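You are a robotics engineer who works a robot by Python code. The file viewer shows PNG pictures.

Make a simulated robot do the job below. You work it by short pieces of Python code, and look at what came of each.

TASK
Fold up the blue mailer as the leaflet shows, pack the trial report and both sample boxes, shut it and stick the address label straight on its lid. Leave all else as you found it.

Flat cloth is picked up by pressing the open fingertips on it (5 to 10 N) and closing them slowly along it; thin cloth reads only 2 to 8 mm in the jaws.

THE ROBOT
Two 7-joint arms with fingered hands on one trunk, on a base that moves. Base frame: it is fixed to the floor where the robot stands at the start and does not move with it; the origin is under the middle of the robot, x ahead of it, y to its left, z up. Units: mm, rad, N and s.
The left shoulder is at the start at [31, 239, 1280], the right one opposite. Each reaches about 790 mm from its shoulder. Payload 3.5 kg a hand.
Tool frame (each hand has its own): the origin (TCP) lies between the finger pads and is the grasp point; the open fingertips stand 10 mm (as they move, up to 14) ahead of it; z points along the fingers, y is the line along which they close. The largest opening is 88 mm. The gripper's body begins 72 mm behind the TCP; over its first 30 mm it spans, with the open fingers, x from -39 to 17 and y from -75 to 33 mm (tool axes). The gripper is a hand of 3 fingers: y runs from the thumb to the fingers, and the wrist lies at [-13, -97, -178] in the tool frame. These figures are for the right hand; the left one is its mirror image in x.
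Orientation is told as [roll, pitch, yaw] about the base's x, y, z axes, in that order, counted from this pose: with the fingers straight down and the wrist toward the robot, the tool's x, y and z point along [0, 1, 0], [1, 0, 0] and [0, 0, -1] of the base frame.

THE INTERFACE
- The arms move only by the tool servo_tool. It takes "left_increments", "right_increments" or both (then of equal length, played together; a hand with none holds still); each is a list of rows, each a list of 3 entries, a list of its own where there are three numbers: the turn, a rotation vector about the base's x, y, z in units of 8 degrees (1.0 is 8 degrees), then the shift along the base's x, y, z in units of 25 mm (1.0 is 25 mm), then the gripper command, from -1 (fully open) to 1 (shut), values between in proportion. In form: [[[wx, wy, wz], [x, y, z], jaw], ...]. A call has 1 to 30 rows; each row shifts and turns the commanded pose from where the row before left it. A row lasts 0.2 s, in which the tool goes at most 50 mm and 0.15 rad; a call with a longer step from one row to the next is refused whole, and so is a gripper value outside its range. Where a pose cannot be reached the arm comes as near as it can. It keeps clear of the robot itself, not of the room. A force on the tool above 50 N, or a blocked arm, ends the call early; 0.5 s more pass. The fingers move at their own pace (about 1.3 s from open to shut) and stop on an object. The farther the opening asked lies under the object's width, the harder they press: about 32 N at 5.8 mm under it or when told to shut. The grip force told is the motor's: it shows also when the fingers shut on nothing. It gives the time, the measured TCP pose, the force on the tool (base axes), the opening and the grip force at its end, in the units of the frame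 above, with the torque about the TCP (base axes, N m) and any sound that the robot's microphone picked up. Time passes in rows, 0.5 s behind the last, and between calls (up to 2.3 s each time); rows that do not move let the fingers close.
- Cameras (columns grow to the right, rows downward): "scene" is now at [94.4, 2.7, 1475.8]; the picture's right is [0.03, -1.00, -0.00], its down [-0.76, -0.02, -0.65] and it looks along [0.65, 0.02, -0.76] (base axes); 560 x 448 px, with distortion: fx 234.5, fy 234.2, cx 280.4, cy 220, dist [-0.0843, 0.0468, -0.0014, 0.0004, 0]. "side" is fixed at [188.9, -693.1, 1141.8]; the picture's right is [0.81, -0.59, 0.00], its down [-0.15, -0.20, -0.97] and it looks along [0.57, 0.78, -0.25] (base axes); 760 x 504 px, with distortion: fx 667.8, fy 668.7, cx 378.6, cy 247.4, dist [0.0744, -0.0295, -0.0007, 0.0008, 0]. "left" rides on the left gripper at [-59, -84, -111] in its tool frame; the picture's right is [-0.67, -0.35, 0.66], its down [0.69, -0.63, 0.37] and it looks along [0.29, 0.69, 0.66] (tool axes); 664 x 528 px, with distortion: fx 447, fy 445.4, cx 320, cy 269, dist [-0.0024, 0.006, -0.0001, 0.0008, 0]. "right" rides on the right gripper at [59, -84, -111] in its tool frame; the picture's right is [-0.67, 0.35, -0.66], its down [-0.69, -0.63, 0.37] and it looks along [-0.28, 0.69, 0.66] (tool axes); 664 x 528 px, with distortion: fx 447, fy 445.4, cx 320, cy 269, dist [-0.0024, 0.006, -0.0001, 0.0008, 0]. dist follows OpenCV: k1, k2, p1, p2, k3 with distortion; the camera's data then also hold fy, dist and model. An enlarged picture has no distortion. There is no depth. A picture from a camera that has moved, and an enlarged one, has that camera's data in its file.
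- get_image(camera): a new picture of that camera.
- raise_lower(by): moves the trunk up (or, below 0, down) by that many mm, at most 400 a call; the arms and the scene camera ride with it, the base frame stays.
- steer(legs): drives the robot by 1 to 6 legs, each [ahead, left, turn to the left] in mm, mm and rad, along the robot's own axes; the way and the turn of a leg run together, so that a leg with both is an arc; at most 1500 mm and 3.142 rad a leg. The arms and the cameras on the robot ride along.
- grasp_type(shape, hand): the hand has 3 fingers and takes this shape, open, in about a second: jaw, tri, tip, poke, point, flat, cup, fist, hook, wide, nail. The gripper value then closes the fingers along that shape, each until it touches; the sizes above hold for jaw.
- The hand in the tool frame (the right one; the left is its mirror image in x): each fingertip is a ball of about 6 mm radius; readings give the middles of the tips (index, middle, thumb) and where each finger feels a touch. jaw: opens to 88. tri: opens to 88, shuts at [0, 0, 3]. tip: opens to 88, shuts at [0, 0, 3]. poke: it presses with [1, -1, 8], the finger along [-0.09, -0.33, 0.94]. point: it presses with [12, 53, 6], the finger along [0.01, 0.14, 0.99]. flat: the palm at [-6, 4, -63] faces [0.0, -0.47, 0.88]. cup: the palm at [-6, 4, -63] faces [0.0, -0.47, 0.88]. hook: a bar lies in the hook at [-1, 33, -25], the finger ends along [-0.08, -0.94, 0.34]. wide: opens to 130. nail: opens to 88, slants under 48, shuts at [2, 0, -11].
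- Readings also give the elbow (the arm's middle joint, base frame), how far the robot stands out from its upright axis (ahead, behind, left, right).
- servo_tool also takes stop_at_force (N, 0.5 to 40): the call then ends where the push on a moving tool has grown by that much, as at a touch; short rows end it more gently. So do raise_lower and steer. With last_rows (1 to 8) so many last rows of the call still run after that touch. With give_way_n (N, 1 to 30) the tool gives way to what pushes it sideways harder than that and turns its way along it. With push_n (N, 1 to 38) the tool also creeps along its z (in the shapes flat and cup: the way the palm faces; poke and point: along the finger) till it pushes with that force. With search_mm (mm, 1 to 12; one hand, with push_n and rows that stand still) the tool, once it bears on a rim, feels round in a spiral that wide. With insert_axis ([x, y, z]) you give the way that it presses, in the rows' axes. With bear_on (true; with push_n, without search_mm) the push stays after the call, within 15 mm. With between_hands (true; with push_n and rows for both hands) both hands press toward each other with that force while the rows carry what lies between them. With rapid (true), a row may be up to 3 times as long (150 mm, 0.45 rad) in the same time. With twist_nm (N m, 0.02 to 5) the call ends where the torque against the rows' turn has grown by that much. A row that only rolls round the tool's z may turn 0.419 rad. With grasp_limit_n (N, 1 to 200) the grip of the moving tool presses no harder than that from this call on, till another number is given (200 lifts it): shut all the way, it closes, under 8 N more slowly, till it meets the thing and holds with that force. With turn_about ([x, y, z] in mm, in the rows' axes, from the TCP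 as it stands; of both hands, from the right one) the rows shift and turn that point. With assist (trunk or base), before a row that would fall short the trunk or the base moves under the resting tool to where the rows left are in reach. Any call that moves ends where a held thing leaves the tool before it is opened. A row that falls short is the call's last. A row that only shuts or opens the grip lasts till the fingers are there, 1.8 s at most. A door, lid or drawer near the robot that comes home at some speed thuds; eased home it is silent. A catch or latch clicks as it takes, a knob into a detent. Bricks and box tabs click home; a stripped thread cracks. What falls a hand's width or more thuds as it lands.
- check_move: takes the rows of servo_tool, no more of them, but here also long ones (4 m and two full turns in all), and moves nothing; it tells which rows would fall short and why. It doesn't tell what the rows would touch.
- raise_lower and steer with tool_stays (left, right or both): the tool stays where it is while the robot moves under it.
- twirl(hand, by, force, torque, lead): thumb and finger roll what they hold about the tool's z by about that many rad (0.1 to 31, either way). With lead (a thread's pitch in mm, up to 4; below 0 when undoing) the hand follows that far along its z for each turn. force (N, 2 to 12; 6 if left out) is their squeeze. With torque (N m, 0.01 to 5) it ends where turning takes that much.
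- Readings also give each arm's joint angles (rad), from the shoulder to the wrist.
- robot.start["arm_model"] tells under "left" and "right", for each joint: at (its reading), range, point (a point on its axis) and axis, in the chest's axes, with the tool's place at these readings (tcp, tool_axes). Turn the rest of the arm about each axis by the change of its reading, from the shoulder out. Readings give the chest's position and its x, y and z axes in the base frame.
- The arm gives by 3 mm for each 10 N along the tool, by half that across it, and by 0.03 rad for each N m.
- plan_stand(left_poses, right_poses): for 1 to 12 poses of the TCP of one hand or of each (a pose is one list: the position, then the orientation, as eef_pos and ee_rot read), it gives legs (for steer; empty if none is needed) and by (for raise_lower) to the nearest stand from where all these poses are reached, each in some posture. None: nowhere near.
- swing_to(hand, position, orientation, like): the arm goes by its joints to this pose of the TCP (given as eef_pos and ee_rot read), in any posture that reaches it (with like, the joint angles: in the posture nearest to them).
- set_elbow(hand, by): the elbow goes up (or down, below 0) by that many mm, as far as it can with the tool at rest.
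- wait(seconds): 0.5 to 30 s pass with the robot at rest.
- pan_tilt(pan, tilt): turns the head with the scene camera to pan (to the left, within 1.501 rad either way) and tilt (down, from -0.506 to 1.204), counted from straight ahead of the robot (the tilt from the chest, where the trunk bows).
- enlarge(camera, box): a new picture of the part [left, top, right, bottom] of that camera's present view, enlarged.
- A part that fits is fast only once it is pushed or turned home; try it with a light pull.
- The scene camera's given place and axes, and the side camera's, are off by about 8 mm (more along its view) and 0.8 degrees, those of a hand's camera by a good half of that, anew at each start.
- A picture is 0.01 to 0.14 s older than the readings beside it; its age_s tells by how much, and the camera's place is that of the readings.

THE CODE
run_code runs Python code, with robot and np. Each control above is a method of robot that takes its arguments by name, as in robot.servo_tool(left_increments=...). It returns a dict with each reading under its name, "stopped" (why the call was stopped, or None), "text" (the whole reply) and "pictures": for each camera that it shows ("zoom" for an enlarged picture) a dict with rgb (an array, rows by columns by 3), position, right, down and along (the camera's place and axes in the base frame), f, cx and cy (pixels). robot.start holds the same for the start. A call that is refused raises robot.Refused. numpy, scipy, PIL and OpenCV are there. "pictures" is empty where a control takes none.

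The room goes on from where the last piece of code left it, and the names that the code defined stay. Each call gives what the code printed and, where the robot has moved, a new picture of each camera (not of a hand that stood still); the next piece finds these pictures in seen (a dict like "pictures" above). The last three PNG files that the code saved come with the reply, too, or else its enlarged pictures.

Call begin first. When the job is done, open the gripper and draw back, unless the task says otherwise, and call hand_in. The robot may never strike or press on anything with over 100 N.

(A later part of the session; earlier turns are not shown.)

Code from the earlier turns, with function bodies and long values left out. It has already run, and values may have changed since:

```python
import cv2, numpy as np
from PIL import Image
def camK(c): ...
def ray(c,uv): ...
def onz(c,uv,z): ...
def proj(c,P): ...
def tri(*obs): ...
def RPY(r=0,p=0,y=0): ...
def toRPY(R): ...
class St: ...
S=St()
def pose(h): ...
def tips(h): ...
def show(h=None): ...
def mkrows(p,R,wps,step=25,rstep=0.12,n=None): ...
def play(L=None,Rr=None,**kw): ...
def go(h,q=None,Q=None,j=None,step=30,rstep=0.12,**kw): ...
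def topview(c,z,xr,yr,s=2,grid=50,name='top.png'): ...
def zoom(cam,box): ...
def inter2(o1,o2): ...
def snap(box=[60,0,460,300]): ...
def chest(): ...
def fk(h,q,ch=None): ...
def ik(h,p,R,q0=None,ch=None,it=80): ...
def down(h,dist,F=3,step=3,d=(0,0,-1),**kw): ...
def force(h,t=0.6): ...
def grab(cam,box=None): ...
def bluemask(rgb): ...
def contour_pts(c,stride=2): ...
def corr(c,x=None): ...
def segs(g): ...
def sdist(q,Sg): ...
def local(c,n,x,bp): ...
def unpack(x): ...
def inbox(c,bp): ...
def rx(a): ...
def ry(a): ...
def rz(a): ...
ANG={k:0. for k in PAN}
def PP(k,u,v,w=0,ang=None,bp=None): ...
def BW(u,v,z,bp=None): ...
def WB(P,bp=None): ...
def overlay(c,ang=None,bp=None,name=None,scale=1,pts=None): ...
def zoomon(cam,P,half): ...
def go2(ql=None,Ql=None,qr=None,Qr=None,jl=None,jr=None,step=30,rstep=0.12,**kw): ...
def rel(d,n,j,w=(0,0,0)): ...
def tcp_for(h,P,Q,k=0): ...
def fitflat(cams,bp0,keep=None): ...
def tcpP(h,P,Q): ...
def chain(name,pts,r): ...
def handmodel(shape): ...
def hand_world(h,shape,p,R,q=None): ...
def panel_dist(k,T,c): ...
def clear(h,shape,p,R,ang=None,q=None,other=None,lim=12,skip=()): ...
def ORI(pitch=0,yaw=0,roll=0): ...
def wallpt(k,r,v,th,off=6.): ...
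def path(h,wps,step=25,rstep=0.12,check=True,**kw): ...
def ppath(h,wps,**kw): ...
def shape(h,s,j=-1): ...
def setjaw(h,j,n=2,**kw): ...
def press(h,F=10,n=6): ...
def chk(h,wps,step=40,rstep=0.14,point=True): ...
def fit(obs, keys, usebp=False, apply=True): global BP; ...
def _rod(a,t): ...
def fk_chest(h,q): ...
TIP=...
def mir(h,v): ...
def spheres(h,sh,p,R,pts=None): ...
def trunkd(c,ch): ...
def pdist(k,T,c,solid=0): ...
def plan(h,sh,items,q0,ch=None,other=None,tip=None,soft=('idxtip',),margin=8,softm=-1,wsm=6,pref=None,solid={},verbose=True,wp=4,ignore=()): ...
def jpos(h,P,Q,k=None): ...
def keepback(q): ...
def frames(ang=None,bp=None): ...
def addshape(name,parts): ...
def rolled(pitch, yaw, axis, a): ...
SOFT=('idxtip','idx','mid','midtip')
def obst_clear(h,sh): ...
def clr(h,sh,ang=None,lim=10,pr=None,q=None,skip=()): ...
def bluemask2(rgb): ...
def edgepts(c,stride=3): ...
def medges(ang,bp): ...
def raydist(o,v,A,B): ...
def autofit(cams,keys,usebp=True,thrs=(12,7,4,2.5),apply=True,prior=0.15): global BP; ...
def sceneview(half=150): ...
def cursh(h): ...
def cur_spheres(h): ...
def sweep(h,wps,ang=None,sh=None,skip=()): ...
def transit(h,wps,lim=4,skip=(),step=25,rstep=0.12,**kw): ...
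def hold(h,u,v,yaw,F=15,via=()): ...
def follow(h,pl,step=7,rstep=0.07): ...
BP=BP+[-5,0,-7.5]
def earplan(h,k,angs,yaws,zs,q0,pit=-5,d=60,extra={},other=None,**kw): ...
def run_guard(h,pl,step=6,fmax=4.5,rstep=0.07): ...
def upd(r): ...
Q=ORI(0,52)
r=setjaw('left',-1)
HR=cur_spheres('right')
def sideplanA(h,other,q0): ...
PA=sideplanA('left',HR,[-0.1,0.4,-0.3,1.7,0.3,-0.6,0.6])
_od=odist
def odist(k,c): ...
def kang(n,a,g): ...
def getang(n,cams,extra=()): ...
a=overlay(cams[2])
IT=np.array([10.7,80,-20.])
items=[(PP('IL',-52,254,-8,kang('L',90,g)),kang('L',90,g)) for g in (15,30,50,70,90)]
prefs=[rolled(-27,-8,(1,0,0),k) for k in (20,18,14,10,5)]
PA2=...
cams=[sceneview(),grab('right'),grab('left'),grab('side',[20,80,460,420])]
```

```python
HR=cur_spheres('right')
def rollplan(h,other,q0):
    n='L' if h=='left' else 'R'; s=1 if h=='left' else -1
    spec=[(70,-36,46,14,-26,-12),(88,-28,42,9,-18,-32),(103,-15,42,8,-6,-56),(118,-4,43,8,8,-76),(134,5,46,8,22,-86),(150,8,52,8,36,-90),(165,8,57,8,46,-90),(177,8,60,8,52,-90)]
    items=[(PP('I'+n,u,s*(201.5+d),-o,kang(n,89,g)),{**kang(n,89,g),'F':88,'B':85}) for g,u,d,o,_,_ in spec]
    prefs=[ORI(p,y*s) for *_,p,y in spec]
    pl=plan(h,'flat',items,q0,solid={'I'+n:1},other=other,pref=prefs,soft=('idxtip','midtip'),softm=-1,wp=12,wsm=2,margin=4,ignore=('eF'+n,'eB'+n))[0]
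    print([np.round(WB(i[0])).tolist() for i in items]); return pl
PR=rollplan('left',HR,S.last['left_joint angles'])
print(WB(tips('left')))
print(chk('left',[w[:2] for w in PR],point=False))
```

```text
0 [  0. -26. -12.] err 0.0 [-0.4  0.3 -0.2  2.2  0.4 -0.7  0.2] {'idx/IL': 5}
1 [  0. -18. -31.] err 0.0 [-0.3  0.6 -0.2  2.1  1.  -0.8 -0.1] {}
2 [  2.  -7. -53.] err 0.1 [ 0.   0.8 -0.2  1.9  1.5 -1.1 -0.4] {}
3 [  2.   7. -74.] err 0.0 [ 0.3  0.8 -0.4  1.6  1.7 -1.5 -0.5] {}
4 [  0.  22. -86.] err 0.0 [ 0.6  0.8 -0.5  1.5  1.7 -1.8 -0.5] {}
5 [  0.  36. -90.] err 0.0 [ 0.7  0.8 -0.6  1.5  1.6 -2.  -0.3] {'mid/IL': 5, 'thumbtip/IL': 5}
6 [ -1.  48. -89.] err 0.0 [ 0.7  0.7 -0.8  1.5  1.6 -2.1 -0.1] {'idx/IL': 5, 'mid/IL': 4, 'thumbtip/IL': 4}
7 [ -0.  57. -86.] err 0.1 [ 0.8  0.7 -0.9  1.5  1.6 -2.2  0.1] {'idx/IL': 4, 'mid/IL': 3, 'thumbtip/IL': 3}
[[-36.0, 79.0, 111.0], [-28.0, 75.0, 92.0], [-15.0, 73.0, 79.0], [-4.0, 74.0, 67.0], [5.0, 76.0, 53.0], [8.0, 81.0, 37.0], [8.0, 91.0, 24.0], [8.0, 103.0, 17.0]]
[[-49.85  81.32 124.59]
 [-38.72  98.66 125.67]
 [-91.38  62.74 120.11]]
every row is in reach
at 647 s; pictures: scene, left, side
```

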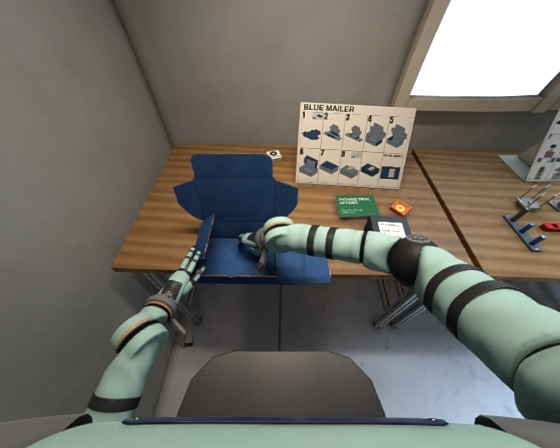

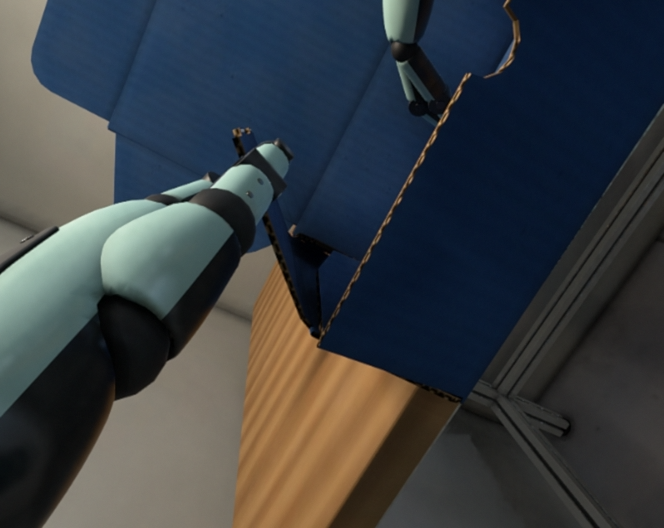

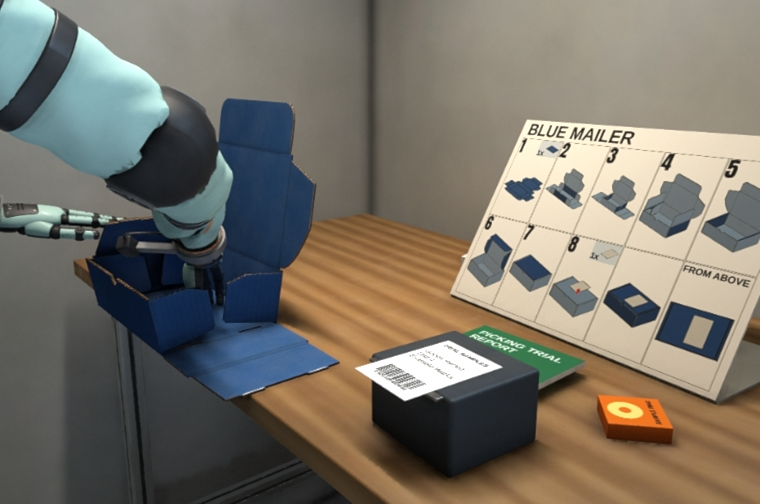

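```python
run_guard('left',PR[:2],step=6,fmax=7)
ANG.update(kang('L',87,90)); cams=[sceneview(),grab('right'),grab('left'),grab('side',[20,80,460,420])]; getang('L',cams,['F','B'])
run_guard('left',PR[2:4],step=6,fmax=7); print(S.last.get('left_touch'))
ANG.update(kang('L',85,120)); cams=[sceneview(),grab('right'),grab('left'),grab('side',[20,80,460,420])]; getang('L',cams,['F','B'])
Image.fromarray(np.hstack([overlay(cams[2]),overlay(cams[1])])).save('a.png'); c=zoomon('scene',BW(0,80,50),55); overlay(c,name='b.png');
```

```text
F [0.5 1.9 1.4]  F [-0.2 -1.3  2.9]
autofit {'SL': (90.4, 0.4), 'KL': (43.8, 5.7), 'IL': (42.1, 5.8), 'F': (83.5, 0.1), 'B': (79.5, 0.1)} [507.65 212.73   3.12] [(301, 370), (422, 704), (412, 441), (478, 504)] rms 0.91
  F [-0.7 -1.   4. ]  F [-1.2 -1.   2. ]
[None, [10.1, 86.5, -9.6], None]
autofit {'SL': (86.4, 0.3), 'KL': (73.9, 4.2), 'IL': (48.2, 4.5), 'F': (83.0, 0.1), 'B': (81.3, 0.1)} [507.65 212.73   3.12] [(337, 386), (406, 620), (475, 513), (487, 493)] rms 0.87
at 661 s; pictures: scene, left, side, a.png, b.png
```

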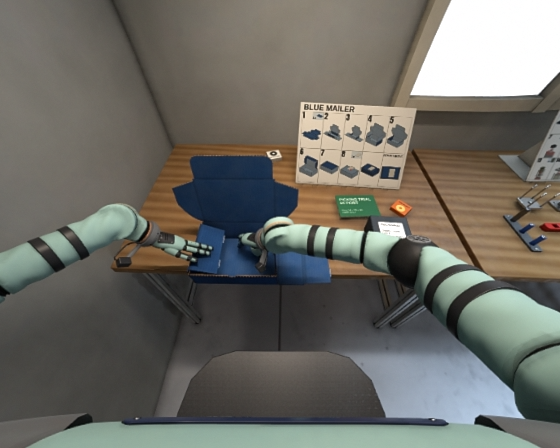

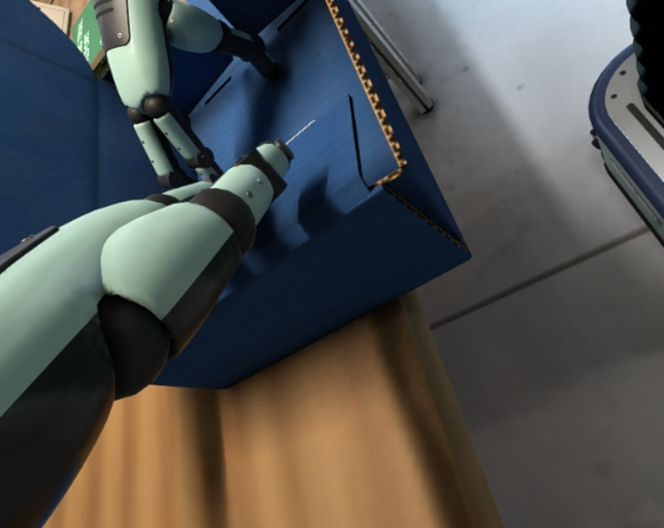

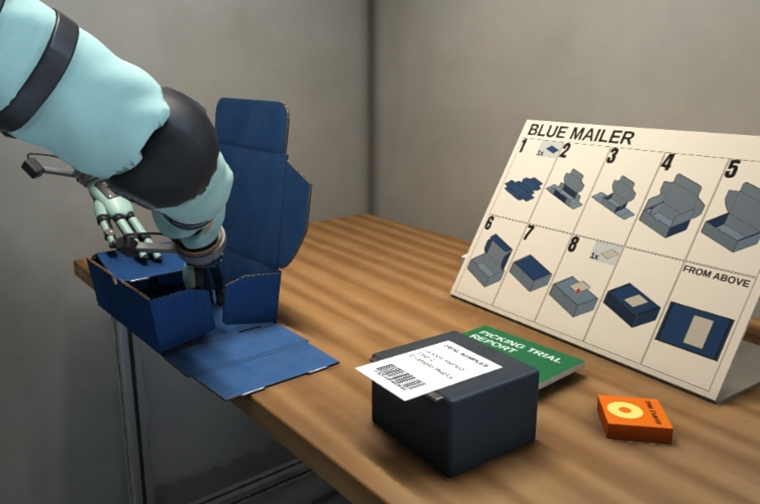

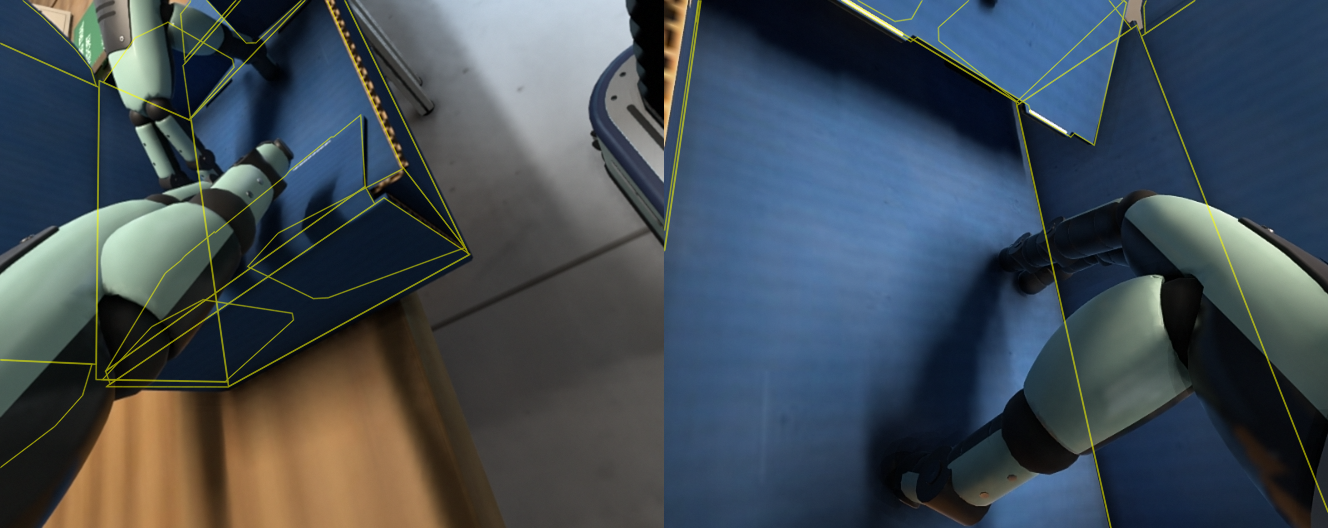

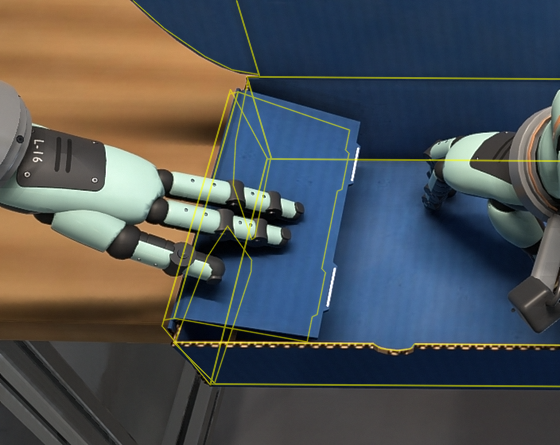

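```python
run_guard('left',PR[4:7],step=4,fmax=10); print(S.last.get('left_touch'),WB(tips('left')),S.last['right_force'])
ANG.update(SL=88,KL=90,IL=75); cams=[sceneview(),grab('right'),grab('left'),grab('side',[20,80,460,420])]; getang('L',cams,['F','B'])
Image.fromarray(np.hstack([overlay(cams[2]),overlay(cams[1])])).save('a.png'); c=zoomon('scene',BW(0,80,50),55); overlay(c,name='b.png');
```

```text
F [0.1 0.3 3.2]  F [-0.1 -2.6  3.1]  F [ 0.7 -7.   8.7] GUARD
Traceback (most recent call last):
  File "code81", line 2, in <module>
    run_guard('left',PR[4:7],step=4,fmax=10); print(S.last.get('left_touch'),WB(tips('left')),S.last['right_force'])
    ~~~~~~~~~^^^^^^^^^^^^^^^^^^^^^^^^^^^^^^^
  File "code68", line 5, in run_guard
    if r.get('stopped') or np.linalg.norm(F)>fmax: print(' GUARD'); raise RuntimeError('force')
                                                                    ^^^^^^^^^^^^^^^^^^^^^^^^^^^
RuntimeError: force
at 668 s; pictures: scene, left, side
```

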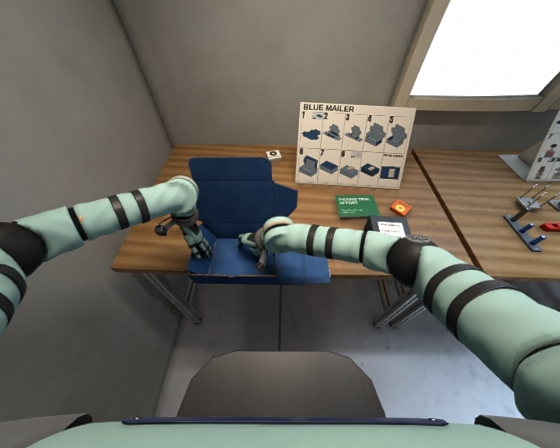

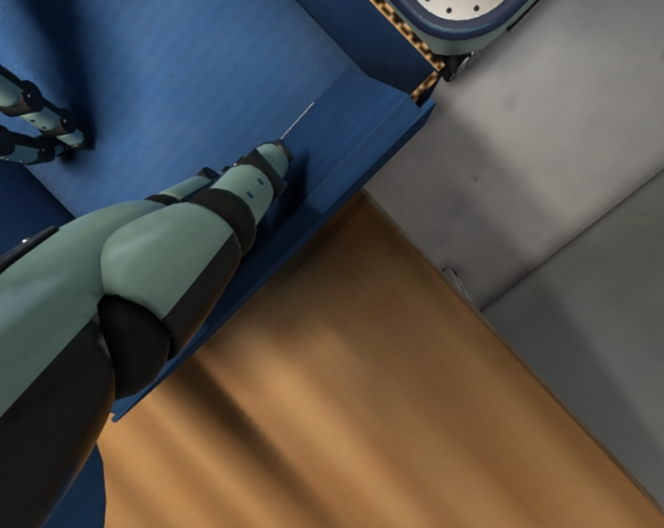

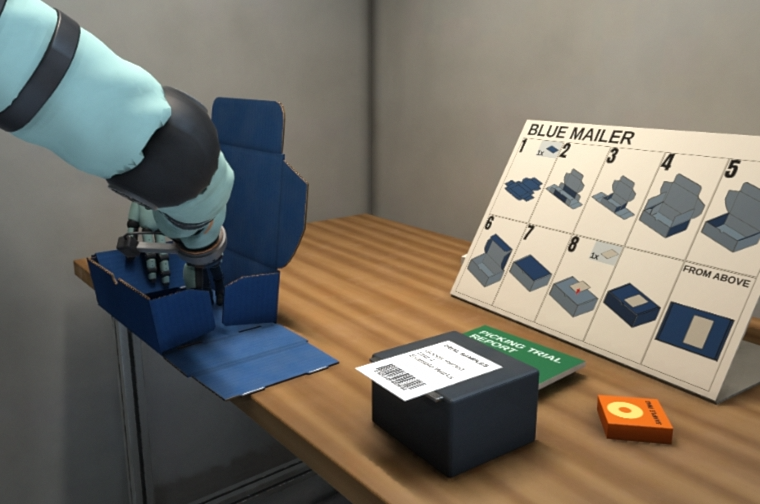

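```python
print(S.last.get('left_touch'),S.last['left_fingertips'],WB(tips('left')),S.last['right_force'])
ANG.update(SL=85,KL=90,IL=70); cams=[sceneview(),grab('right'),grab('left'),grab('side',[20,80,460,420])]; getang('L',cams,['F','B'])
Image.fromarray(np.hstack([cams[1]['rgb'],overlay(cams[1])])).save('a.png'); c=zoomon('scene',BW(0,80,50),48); Image.fromarray(np.hstack([c['rgb'],overlay(c)])).save('b.png')
c=grab('left',[250,0,490,190]); Image.fromarray(np.hstack([c['rgb'],overlay(c)])).save('c.png')
```

```text
[[-10.8, 81.0, -17.9], [8.9, 90.5, -15.3], None] [[-10.5, 83.8, -23.3], [8.8, 91.9, -20.1], [-34.4, 47.0, -38.5]] [[ -9.54  85.04  34.94]
 [  9.79  82.44  26.69]
 [-33.6   98.61  72.27]] [-0.7, -0.4, 14.6]
autofit {'SL': (85.4, 0.2), 'KL': (107.0, 3.7), 'IL': (49.8, 3.7), 'F': (84.5, 0.2), 'B': (83.0, 0.1)} [507.65 212.73   3.12] [(279, 334), (366, 601), (231, 285), (469, 486)] rms 0.92
at 673 s; pictures: a.png, b.png, c.png
```

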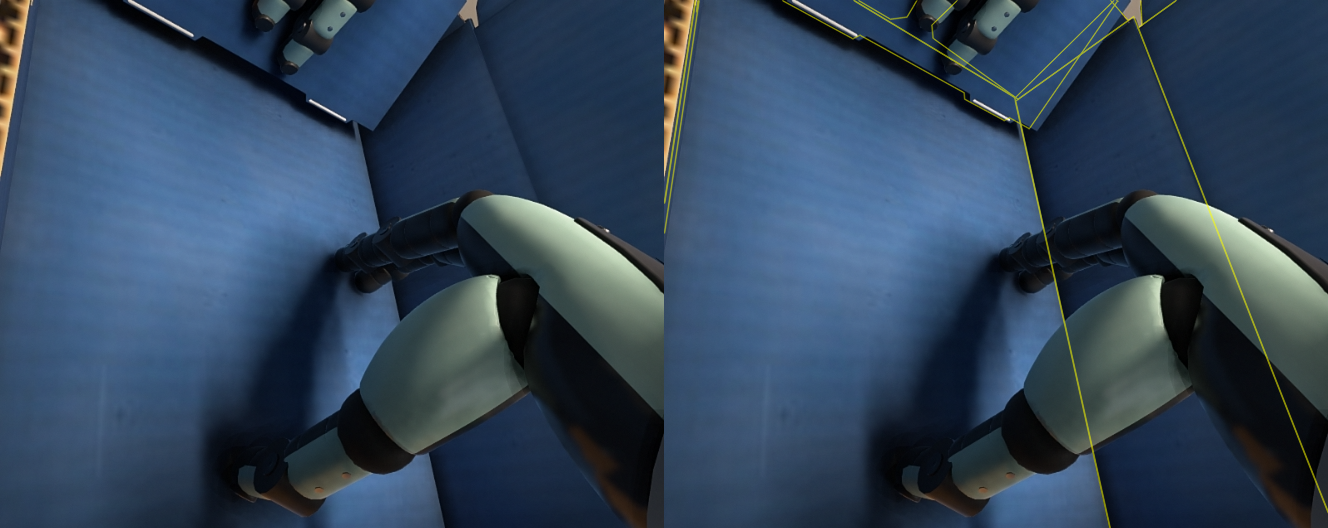

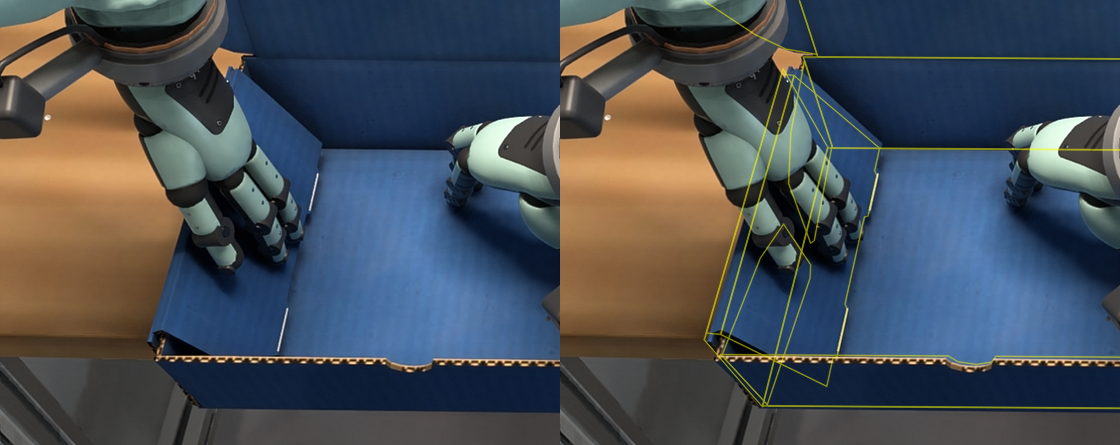

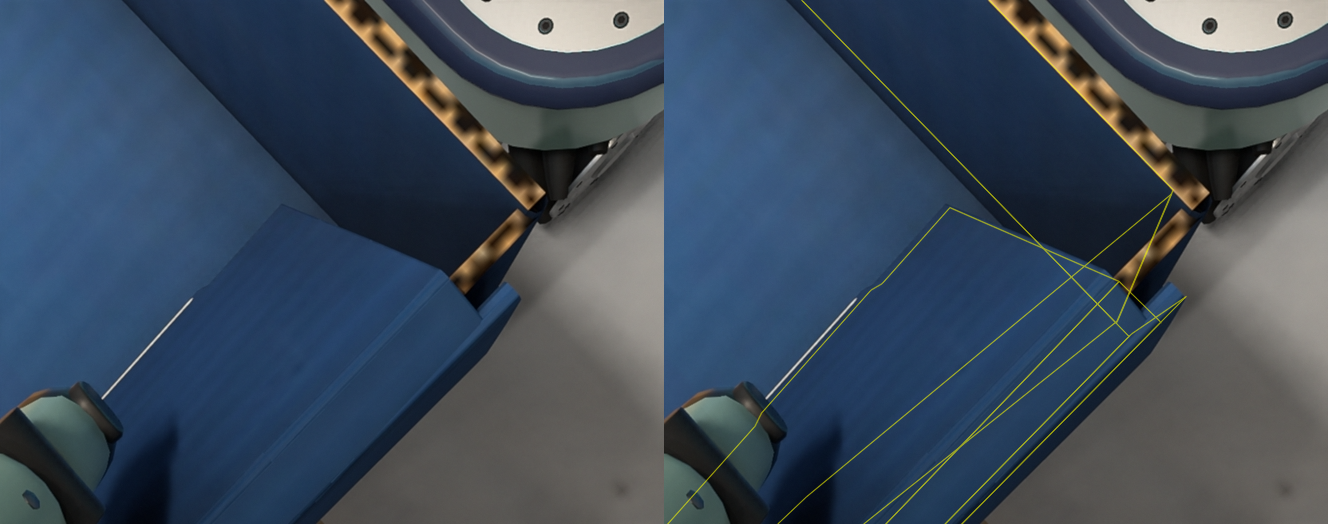

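```python
c=grab('left',[385,55,475,127]); Image.fromarray(np.hstack([c['rgb'],overlay(c)])).save('a.png')
c=zoomon('side',BW(-80,118,60),60); Image.fromarray(c['rgb']).save('b.png')
c=grab('left',[70,370,190,465]); c2=zoomon('scene',BW(-70,115,60),24)
Image.fromarray(np.hstack([c['rgb'][:440],c2['rgb'][:440]])).save('c.png')
print(force('left',2),S.last['right_force'])
```

```text
[-0.4 -9.4  5.3] [0.8, 4.1, 15.8]
at 679 s; pictures: scene, side, a.png, b.png, c.png
```

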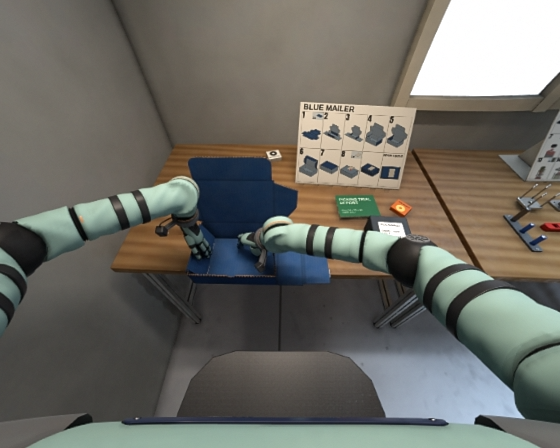

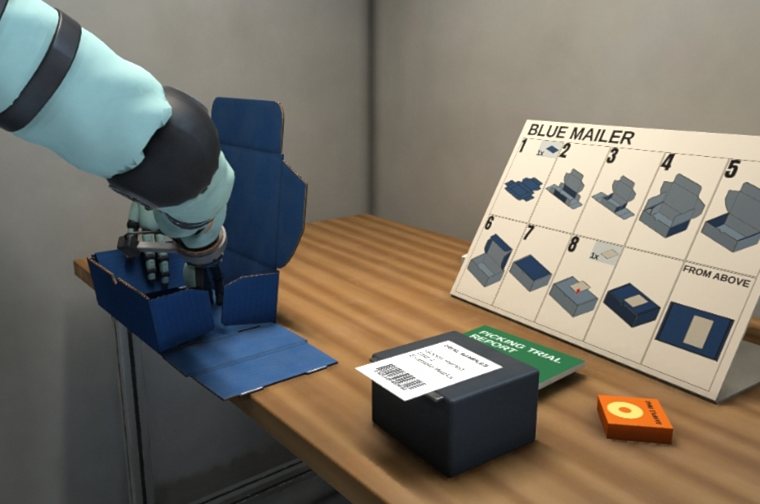

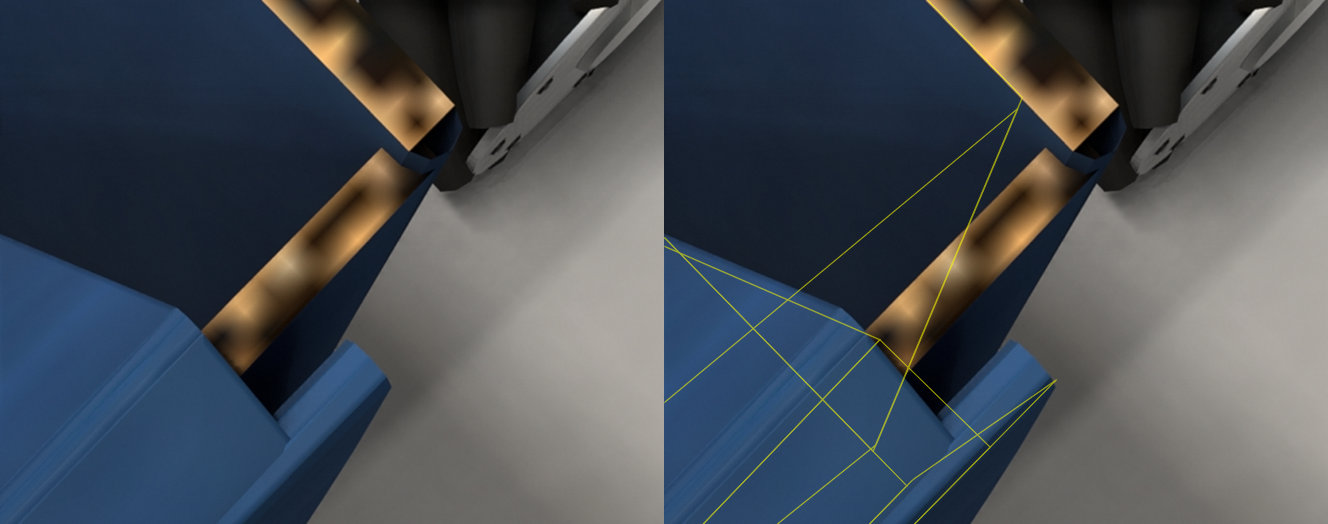

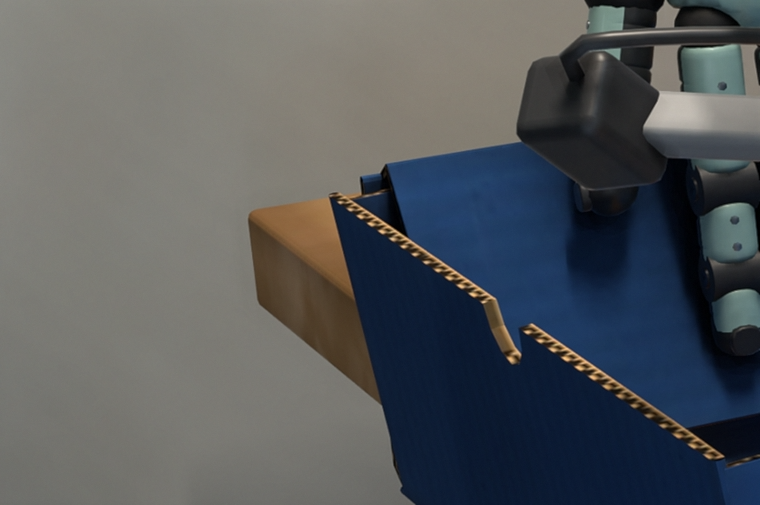

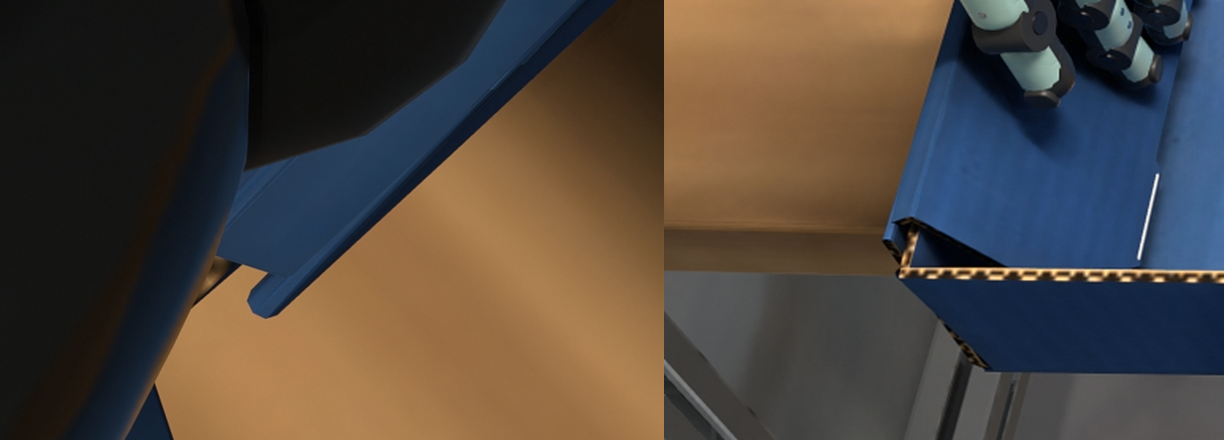

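```python
def bmove(h,d,n=3,**kw):
    rows=rel(rz(BP[2])@np.array(d,float),n,S.jaw[h]); return play(rows if h=='left' else None,rows if h=='right' else None,**kw)
for d in [(0,-6,3),(0,3,2),(0,3,2),(0,3,1)]:
    r=bmove('left',d); F=force('left'); print(d,F,WB(tips('left')[1]),S.last['right_force'])
ANG.update(SL=87,KL=65,IL=95); cams=[sceneview(),grab('right'),grab('left'),grab('side',[20,80,460,420])]; autofit(cams,['SL','KL','IL','F','B'])
c=zoomon('scene',BW(-70,115,60),24); c2=zoomon('side',BW(-80,118,60),60)
Image.fromarray(np.hstack([c['rgb'][:440],c2['rgb'][:440]])).save('c.png')
```

```text
(0, -6, 3) [-0.1 -4.7  2.3] [ 8.69 86.7  26.44] [0.4, 1.3, 17.5]
(0, 3, 2) [ 0.  -5.1 -0.4] [ 8.76 86.78 26.35] [-0.5, 1.1, 17.1]
(0, 3, 2) [ 0.3 -5.7 -0.5] [ 8.44 88.74 29.2 ] [-1.6, 1.0, 16.6]
(0, 3, 1) [ 1.4 -7.6 -0.3] [ 9.46 90.04 30.31] [-0.3, 2.5, 17.0]
autofit {'SL': (88.9, 0.3), 'KL': (112.9, 3.3), 'IL': (44.5, 3.3), 'F': (84.6, 0.2), 'B': (82.9, 0.1)} [507.79 215.85   2.88] [(273, 331), (389, 573), (213, 265), (476, 483)] rms 0.84
at 690 s; pictures: scene, left, side, c.png
```

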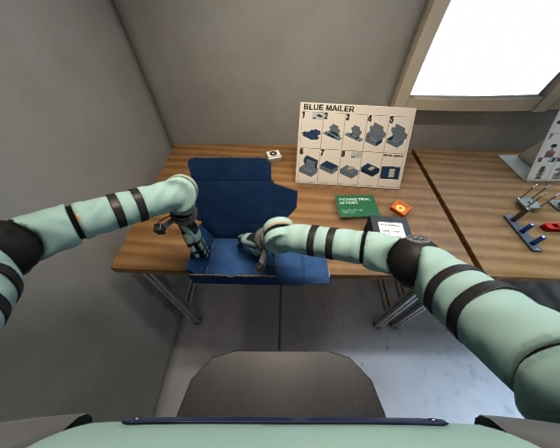

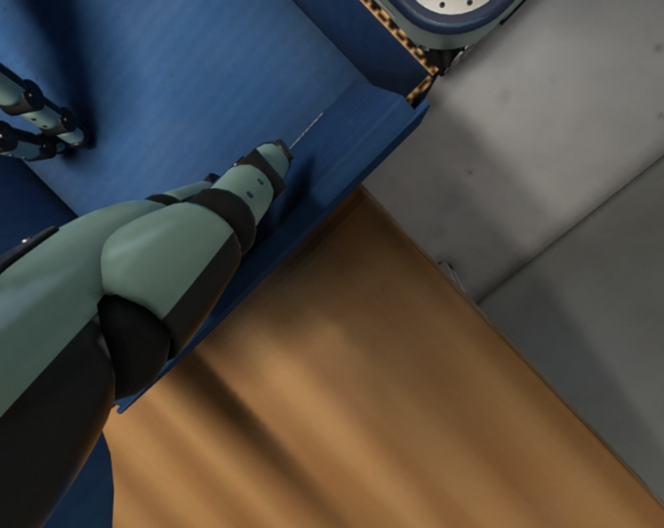

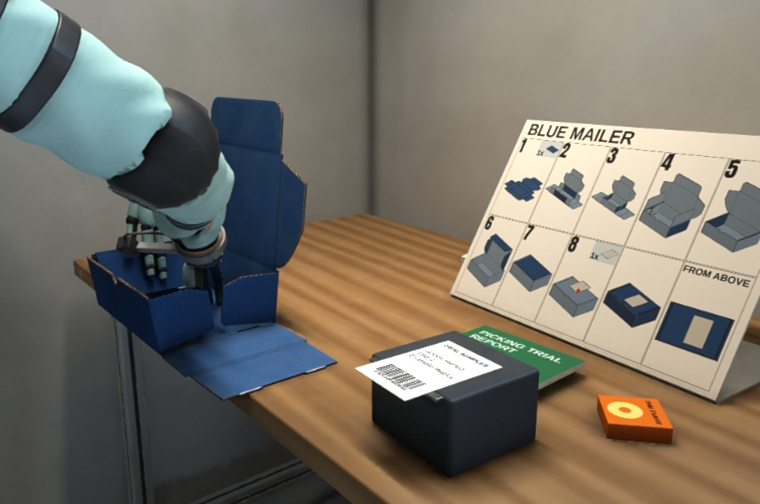

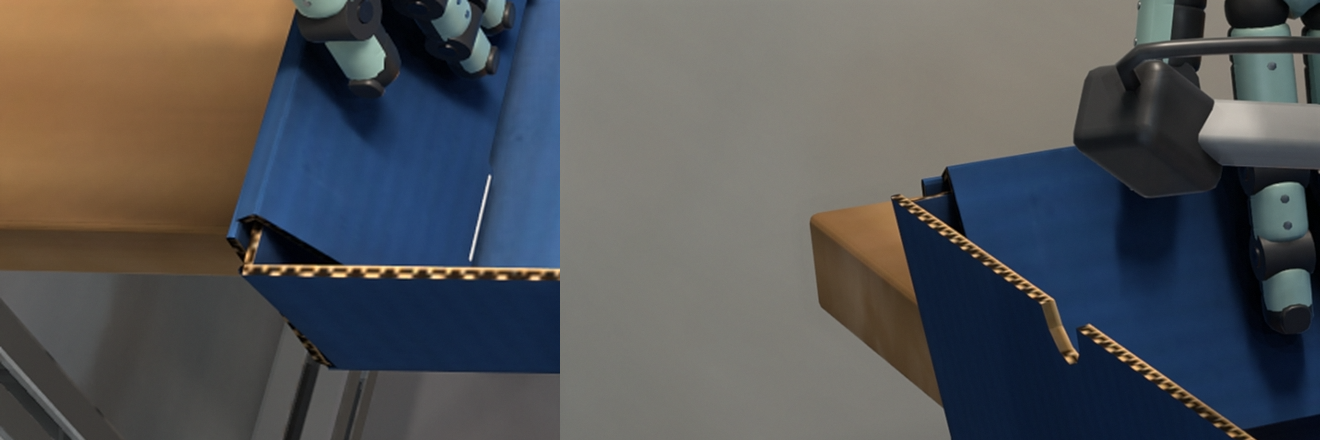

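```python
sh=BP-np.array([507.65,212.73,3.12]); off=np.r_[sh[:2],0]
for w in PR[5:2:-1]:
    path('left',[(w[0]+off+[0,6,0],w[1])],step=6,rstep=0.07); print(S.last['left_force'])
p,R=pose('left'); path('left',[(p+[0,15,35],R),(p+[-10,40,90],R)],step=8)
ANG.update(SL=62,KL=30,IL=60); cams=[sceneview(),grab('right'),grab('left'),grab('side',[20,80,460,420])]; autofit(cams,['SL','KL','IL','F','B'],thrs=(20,12,7,4,2.5))
Image.fromarray(np.hstack([overlay(cams[2]),overlay(cams[1])])).save('a.png'); overlay(cams[0],name='b.png');
```

```text
[-1.4, -8.1, 0.7]
[0.3, 0.5, 0.3]
[-0.2, 0.0, 0.2]
autofit {'SL': (62.8, 0.4), 'KL': (32.2, 6.1), 'IL': (62.1, 6.3), 'F': (84.2, 0.2), 'B': (82.9, 0.1)} [508.44 215.92   2.69] [(291, 397), (376, 775), (403, 610), (459, 512)] rms 0.85
at 701 s; pictures: scene, left, side, a.png, b.png
```

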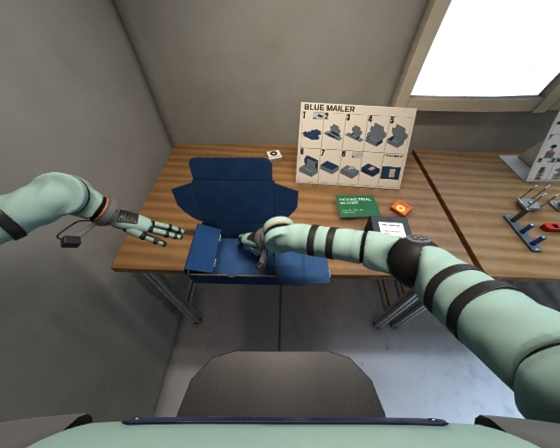

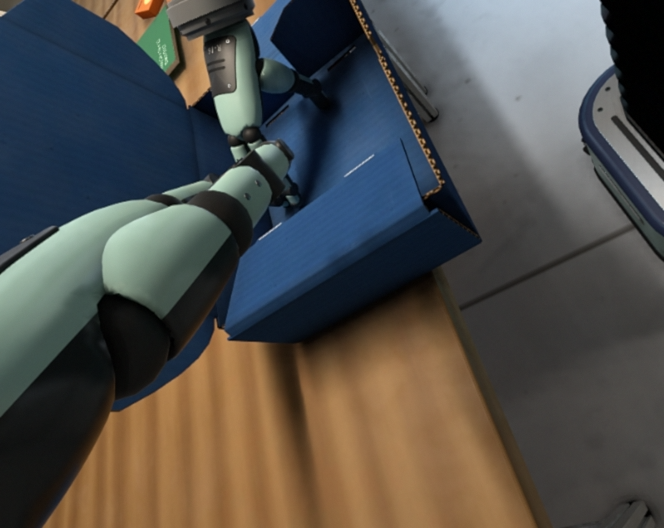

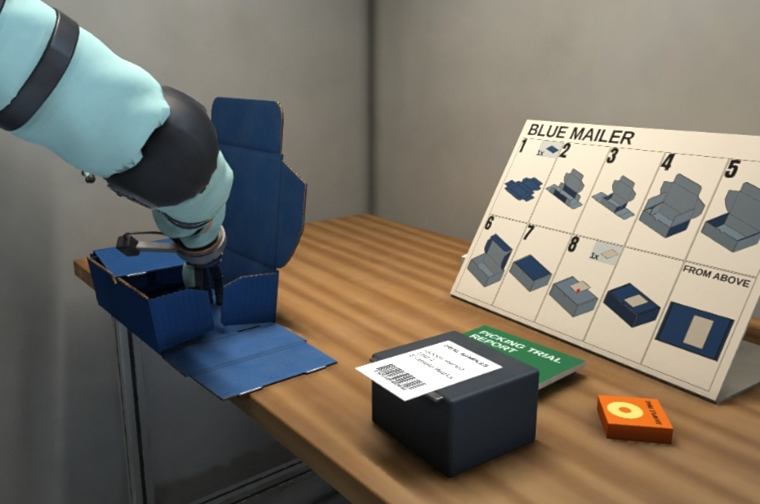

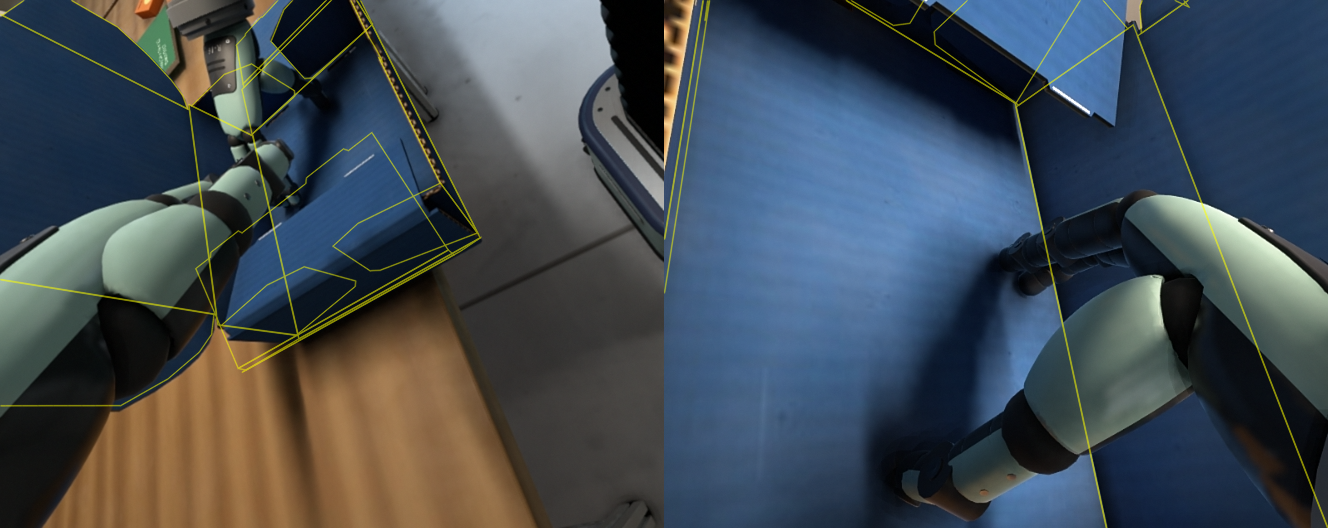

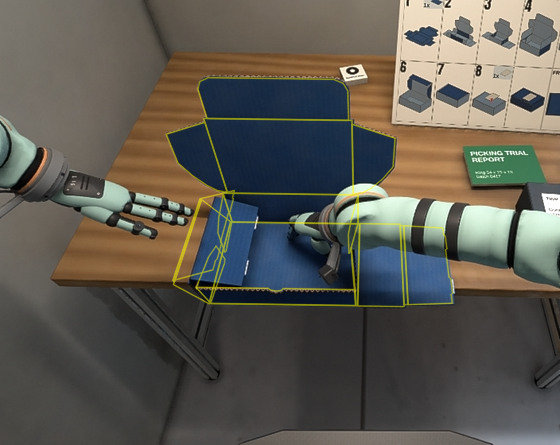

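```python
ANG.update(SL=80,KL=45,IL=70)
fit([(cams[2],(402,138),'IL',(-73.5,273.5,-1.5)),(cams[2],(441,211),'SL',(-80.5,195,-1.5)),(cams[2],(228,339),'SL',(80.5,195,-1.5)),(cams[1],(450,125),'IL',(73.5,273.5,-1.5))],['SL','KL','IL'])
play(None,rel([0,0,15],2,-1))
Q=ORI(0,2)
transit('right',[(BW(5,-30,110),ORI(0,50)),(BW(0,-112,112),Q)],skip=('floor','table'))
cams=[sceneview(),grab('right'),grab('left'),grab('side',[20,80,460,420])]; autofit(cams,['F','B','eFR','eBR'])
for k,f in(('eFR',-1),('eBR',1)):
    for d in (25,35,50): print(k,d,WB(PP(k,f*(152-3*d/51),-117-d,0)))
print(WB(tips('right')))
c=cams[1]; overlay(c,name='a.png',pts=tips('right')-[0,0,30]); overlay(zoomon('side',BW(0,-112,70),110),name='b.png');
```

```text
{'SL': 81.5, 'KL': 46.6, 'IL': 73.3} [] res [1.9 1.7 0.8 1.8]
min clearance [('eFR', (19, 'thumbtip', 0, 0.12)), ('B', (26, 'midtip', 0, 0.12))]
autofit {'F': (83.0, 0.2), 'B': (82.9, 0.1), 'eFR': (95.1, 0.3), 'eBR': (98.3, 0.3)} [508.07 215.42   2.61] [(366, 405), (467, 624), (496, 554), (493, 558)] rms 0.87
eFR 25 [ -63.82 -114.77   74.53]
eFR 35 [ -53.86 -113.88   75.15]
eFR 50 [ -38.93 -112.54   76.08]
eBR 25 [  64.21 -113.4    74.56]
eBR 35 [  54.32 -111.95   75.2 ]
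eBR 50 [  39.48 -109.79   76.17]
[[  51.62 -105.04  109.73]
 [  50.7  -119.67  107.75]
 [ -48.54 -113.79  110.8 ]]
at 707 s; pictures: scene, right, side, a.png, b.png
```

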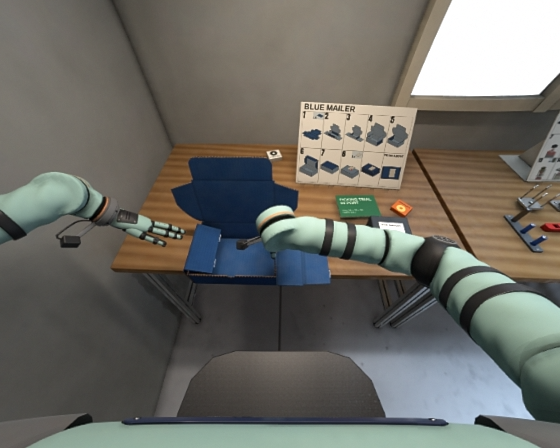

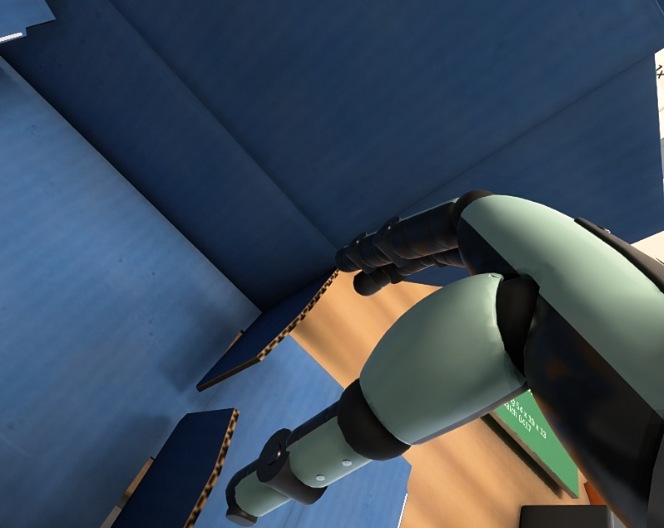

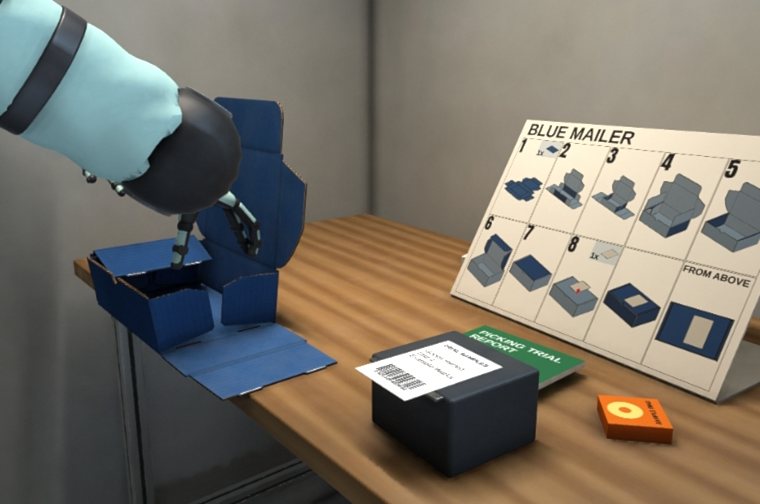

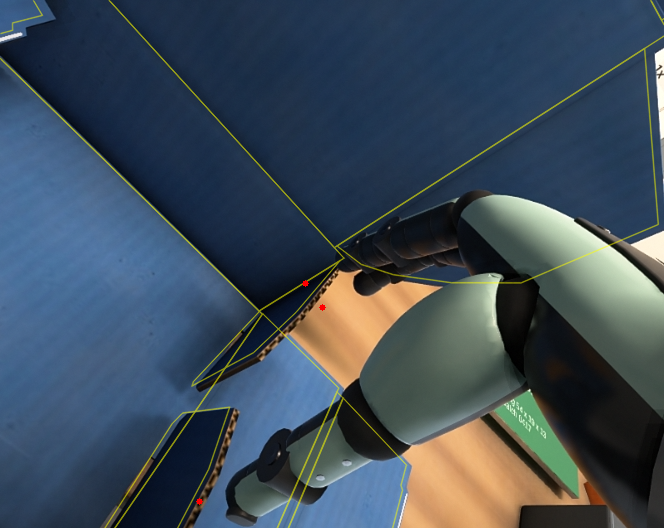

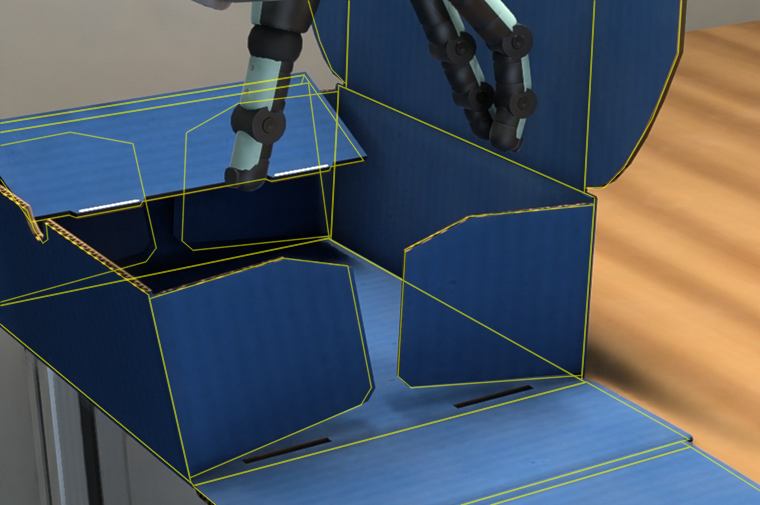

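```python
path('right',[(BW(-1.5,-113,87),ORI(0,2.5))],step=6)
print(WB(tips('right')))
c=grab('right',[150,200,480,528]); overlay(c,name='a.png',pts=tips('right')); c=zoomon('scene',BW(0,-112,70),40); overlay(c,name='b.png',pts=tips('right'))
overlay(grab('left'),name='c.png',pts=tips('right'));
```

```text
[[  48.18 -106.01   83.72]
 [  47.45 -120.67   81.9 ]
 [ -51.87 -115.96   84.15]]
at 709 s; pictures: scene, right, side, a.png, b.png, c.png
```

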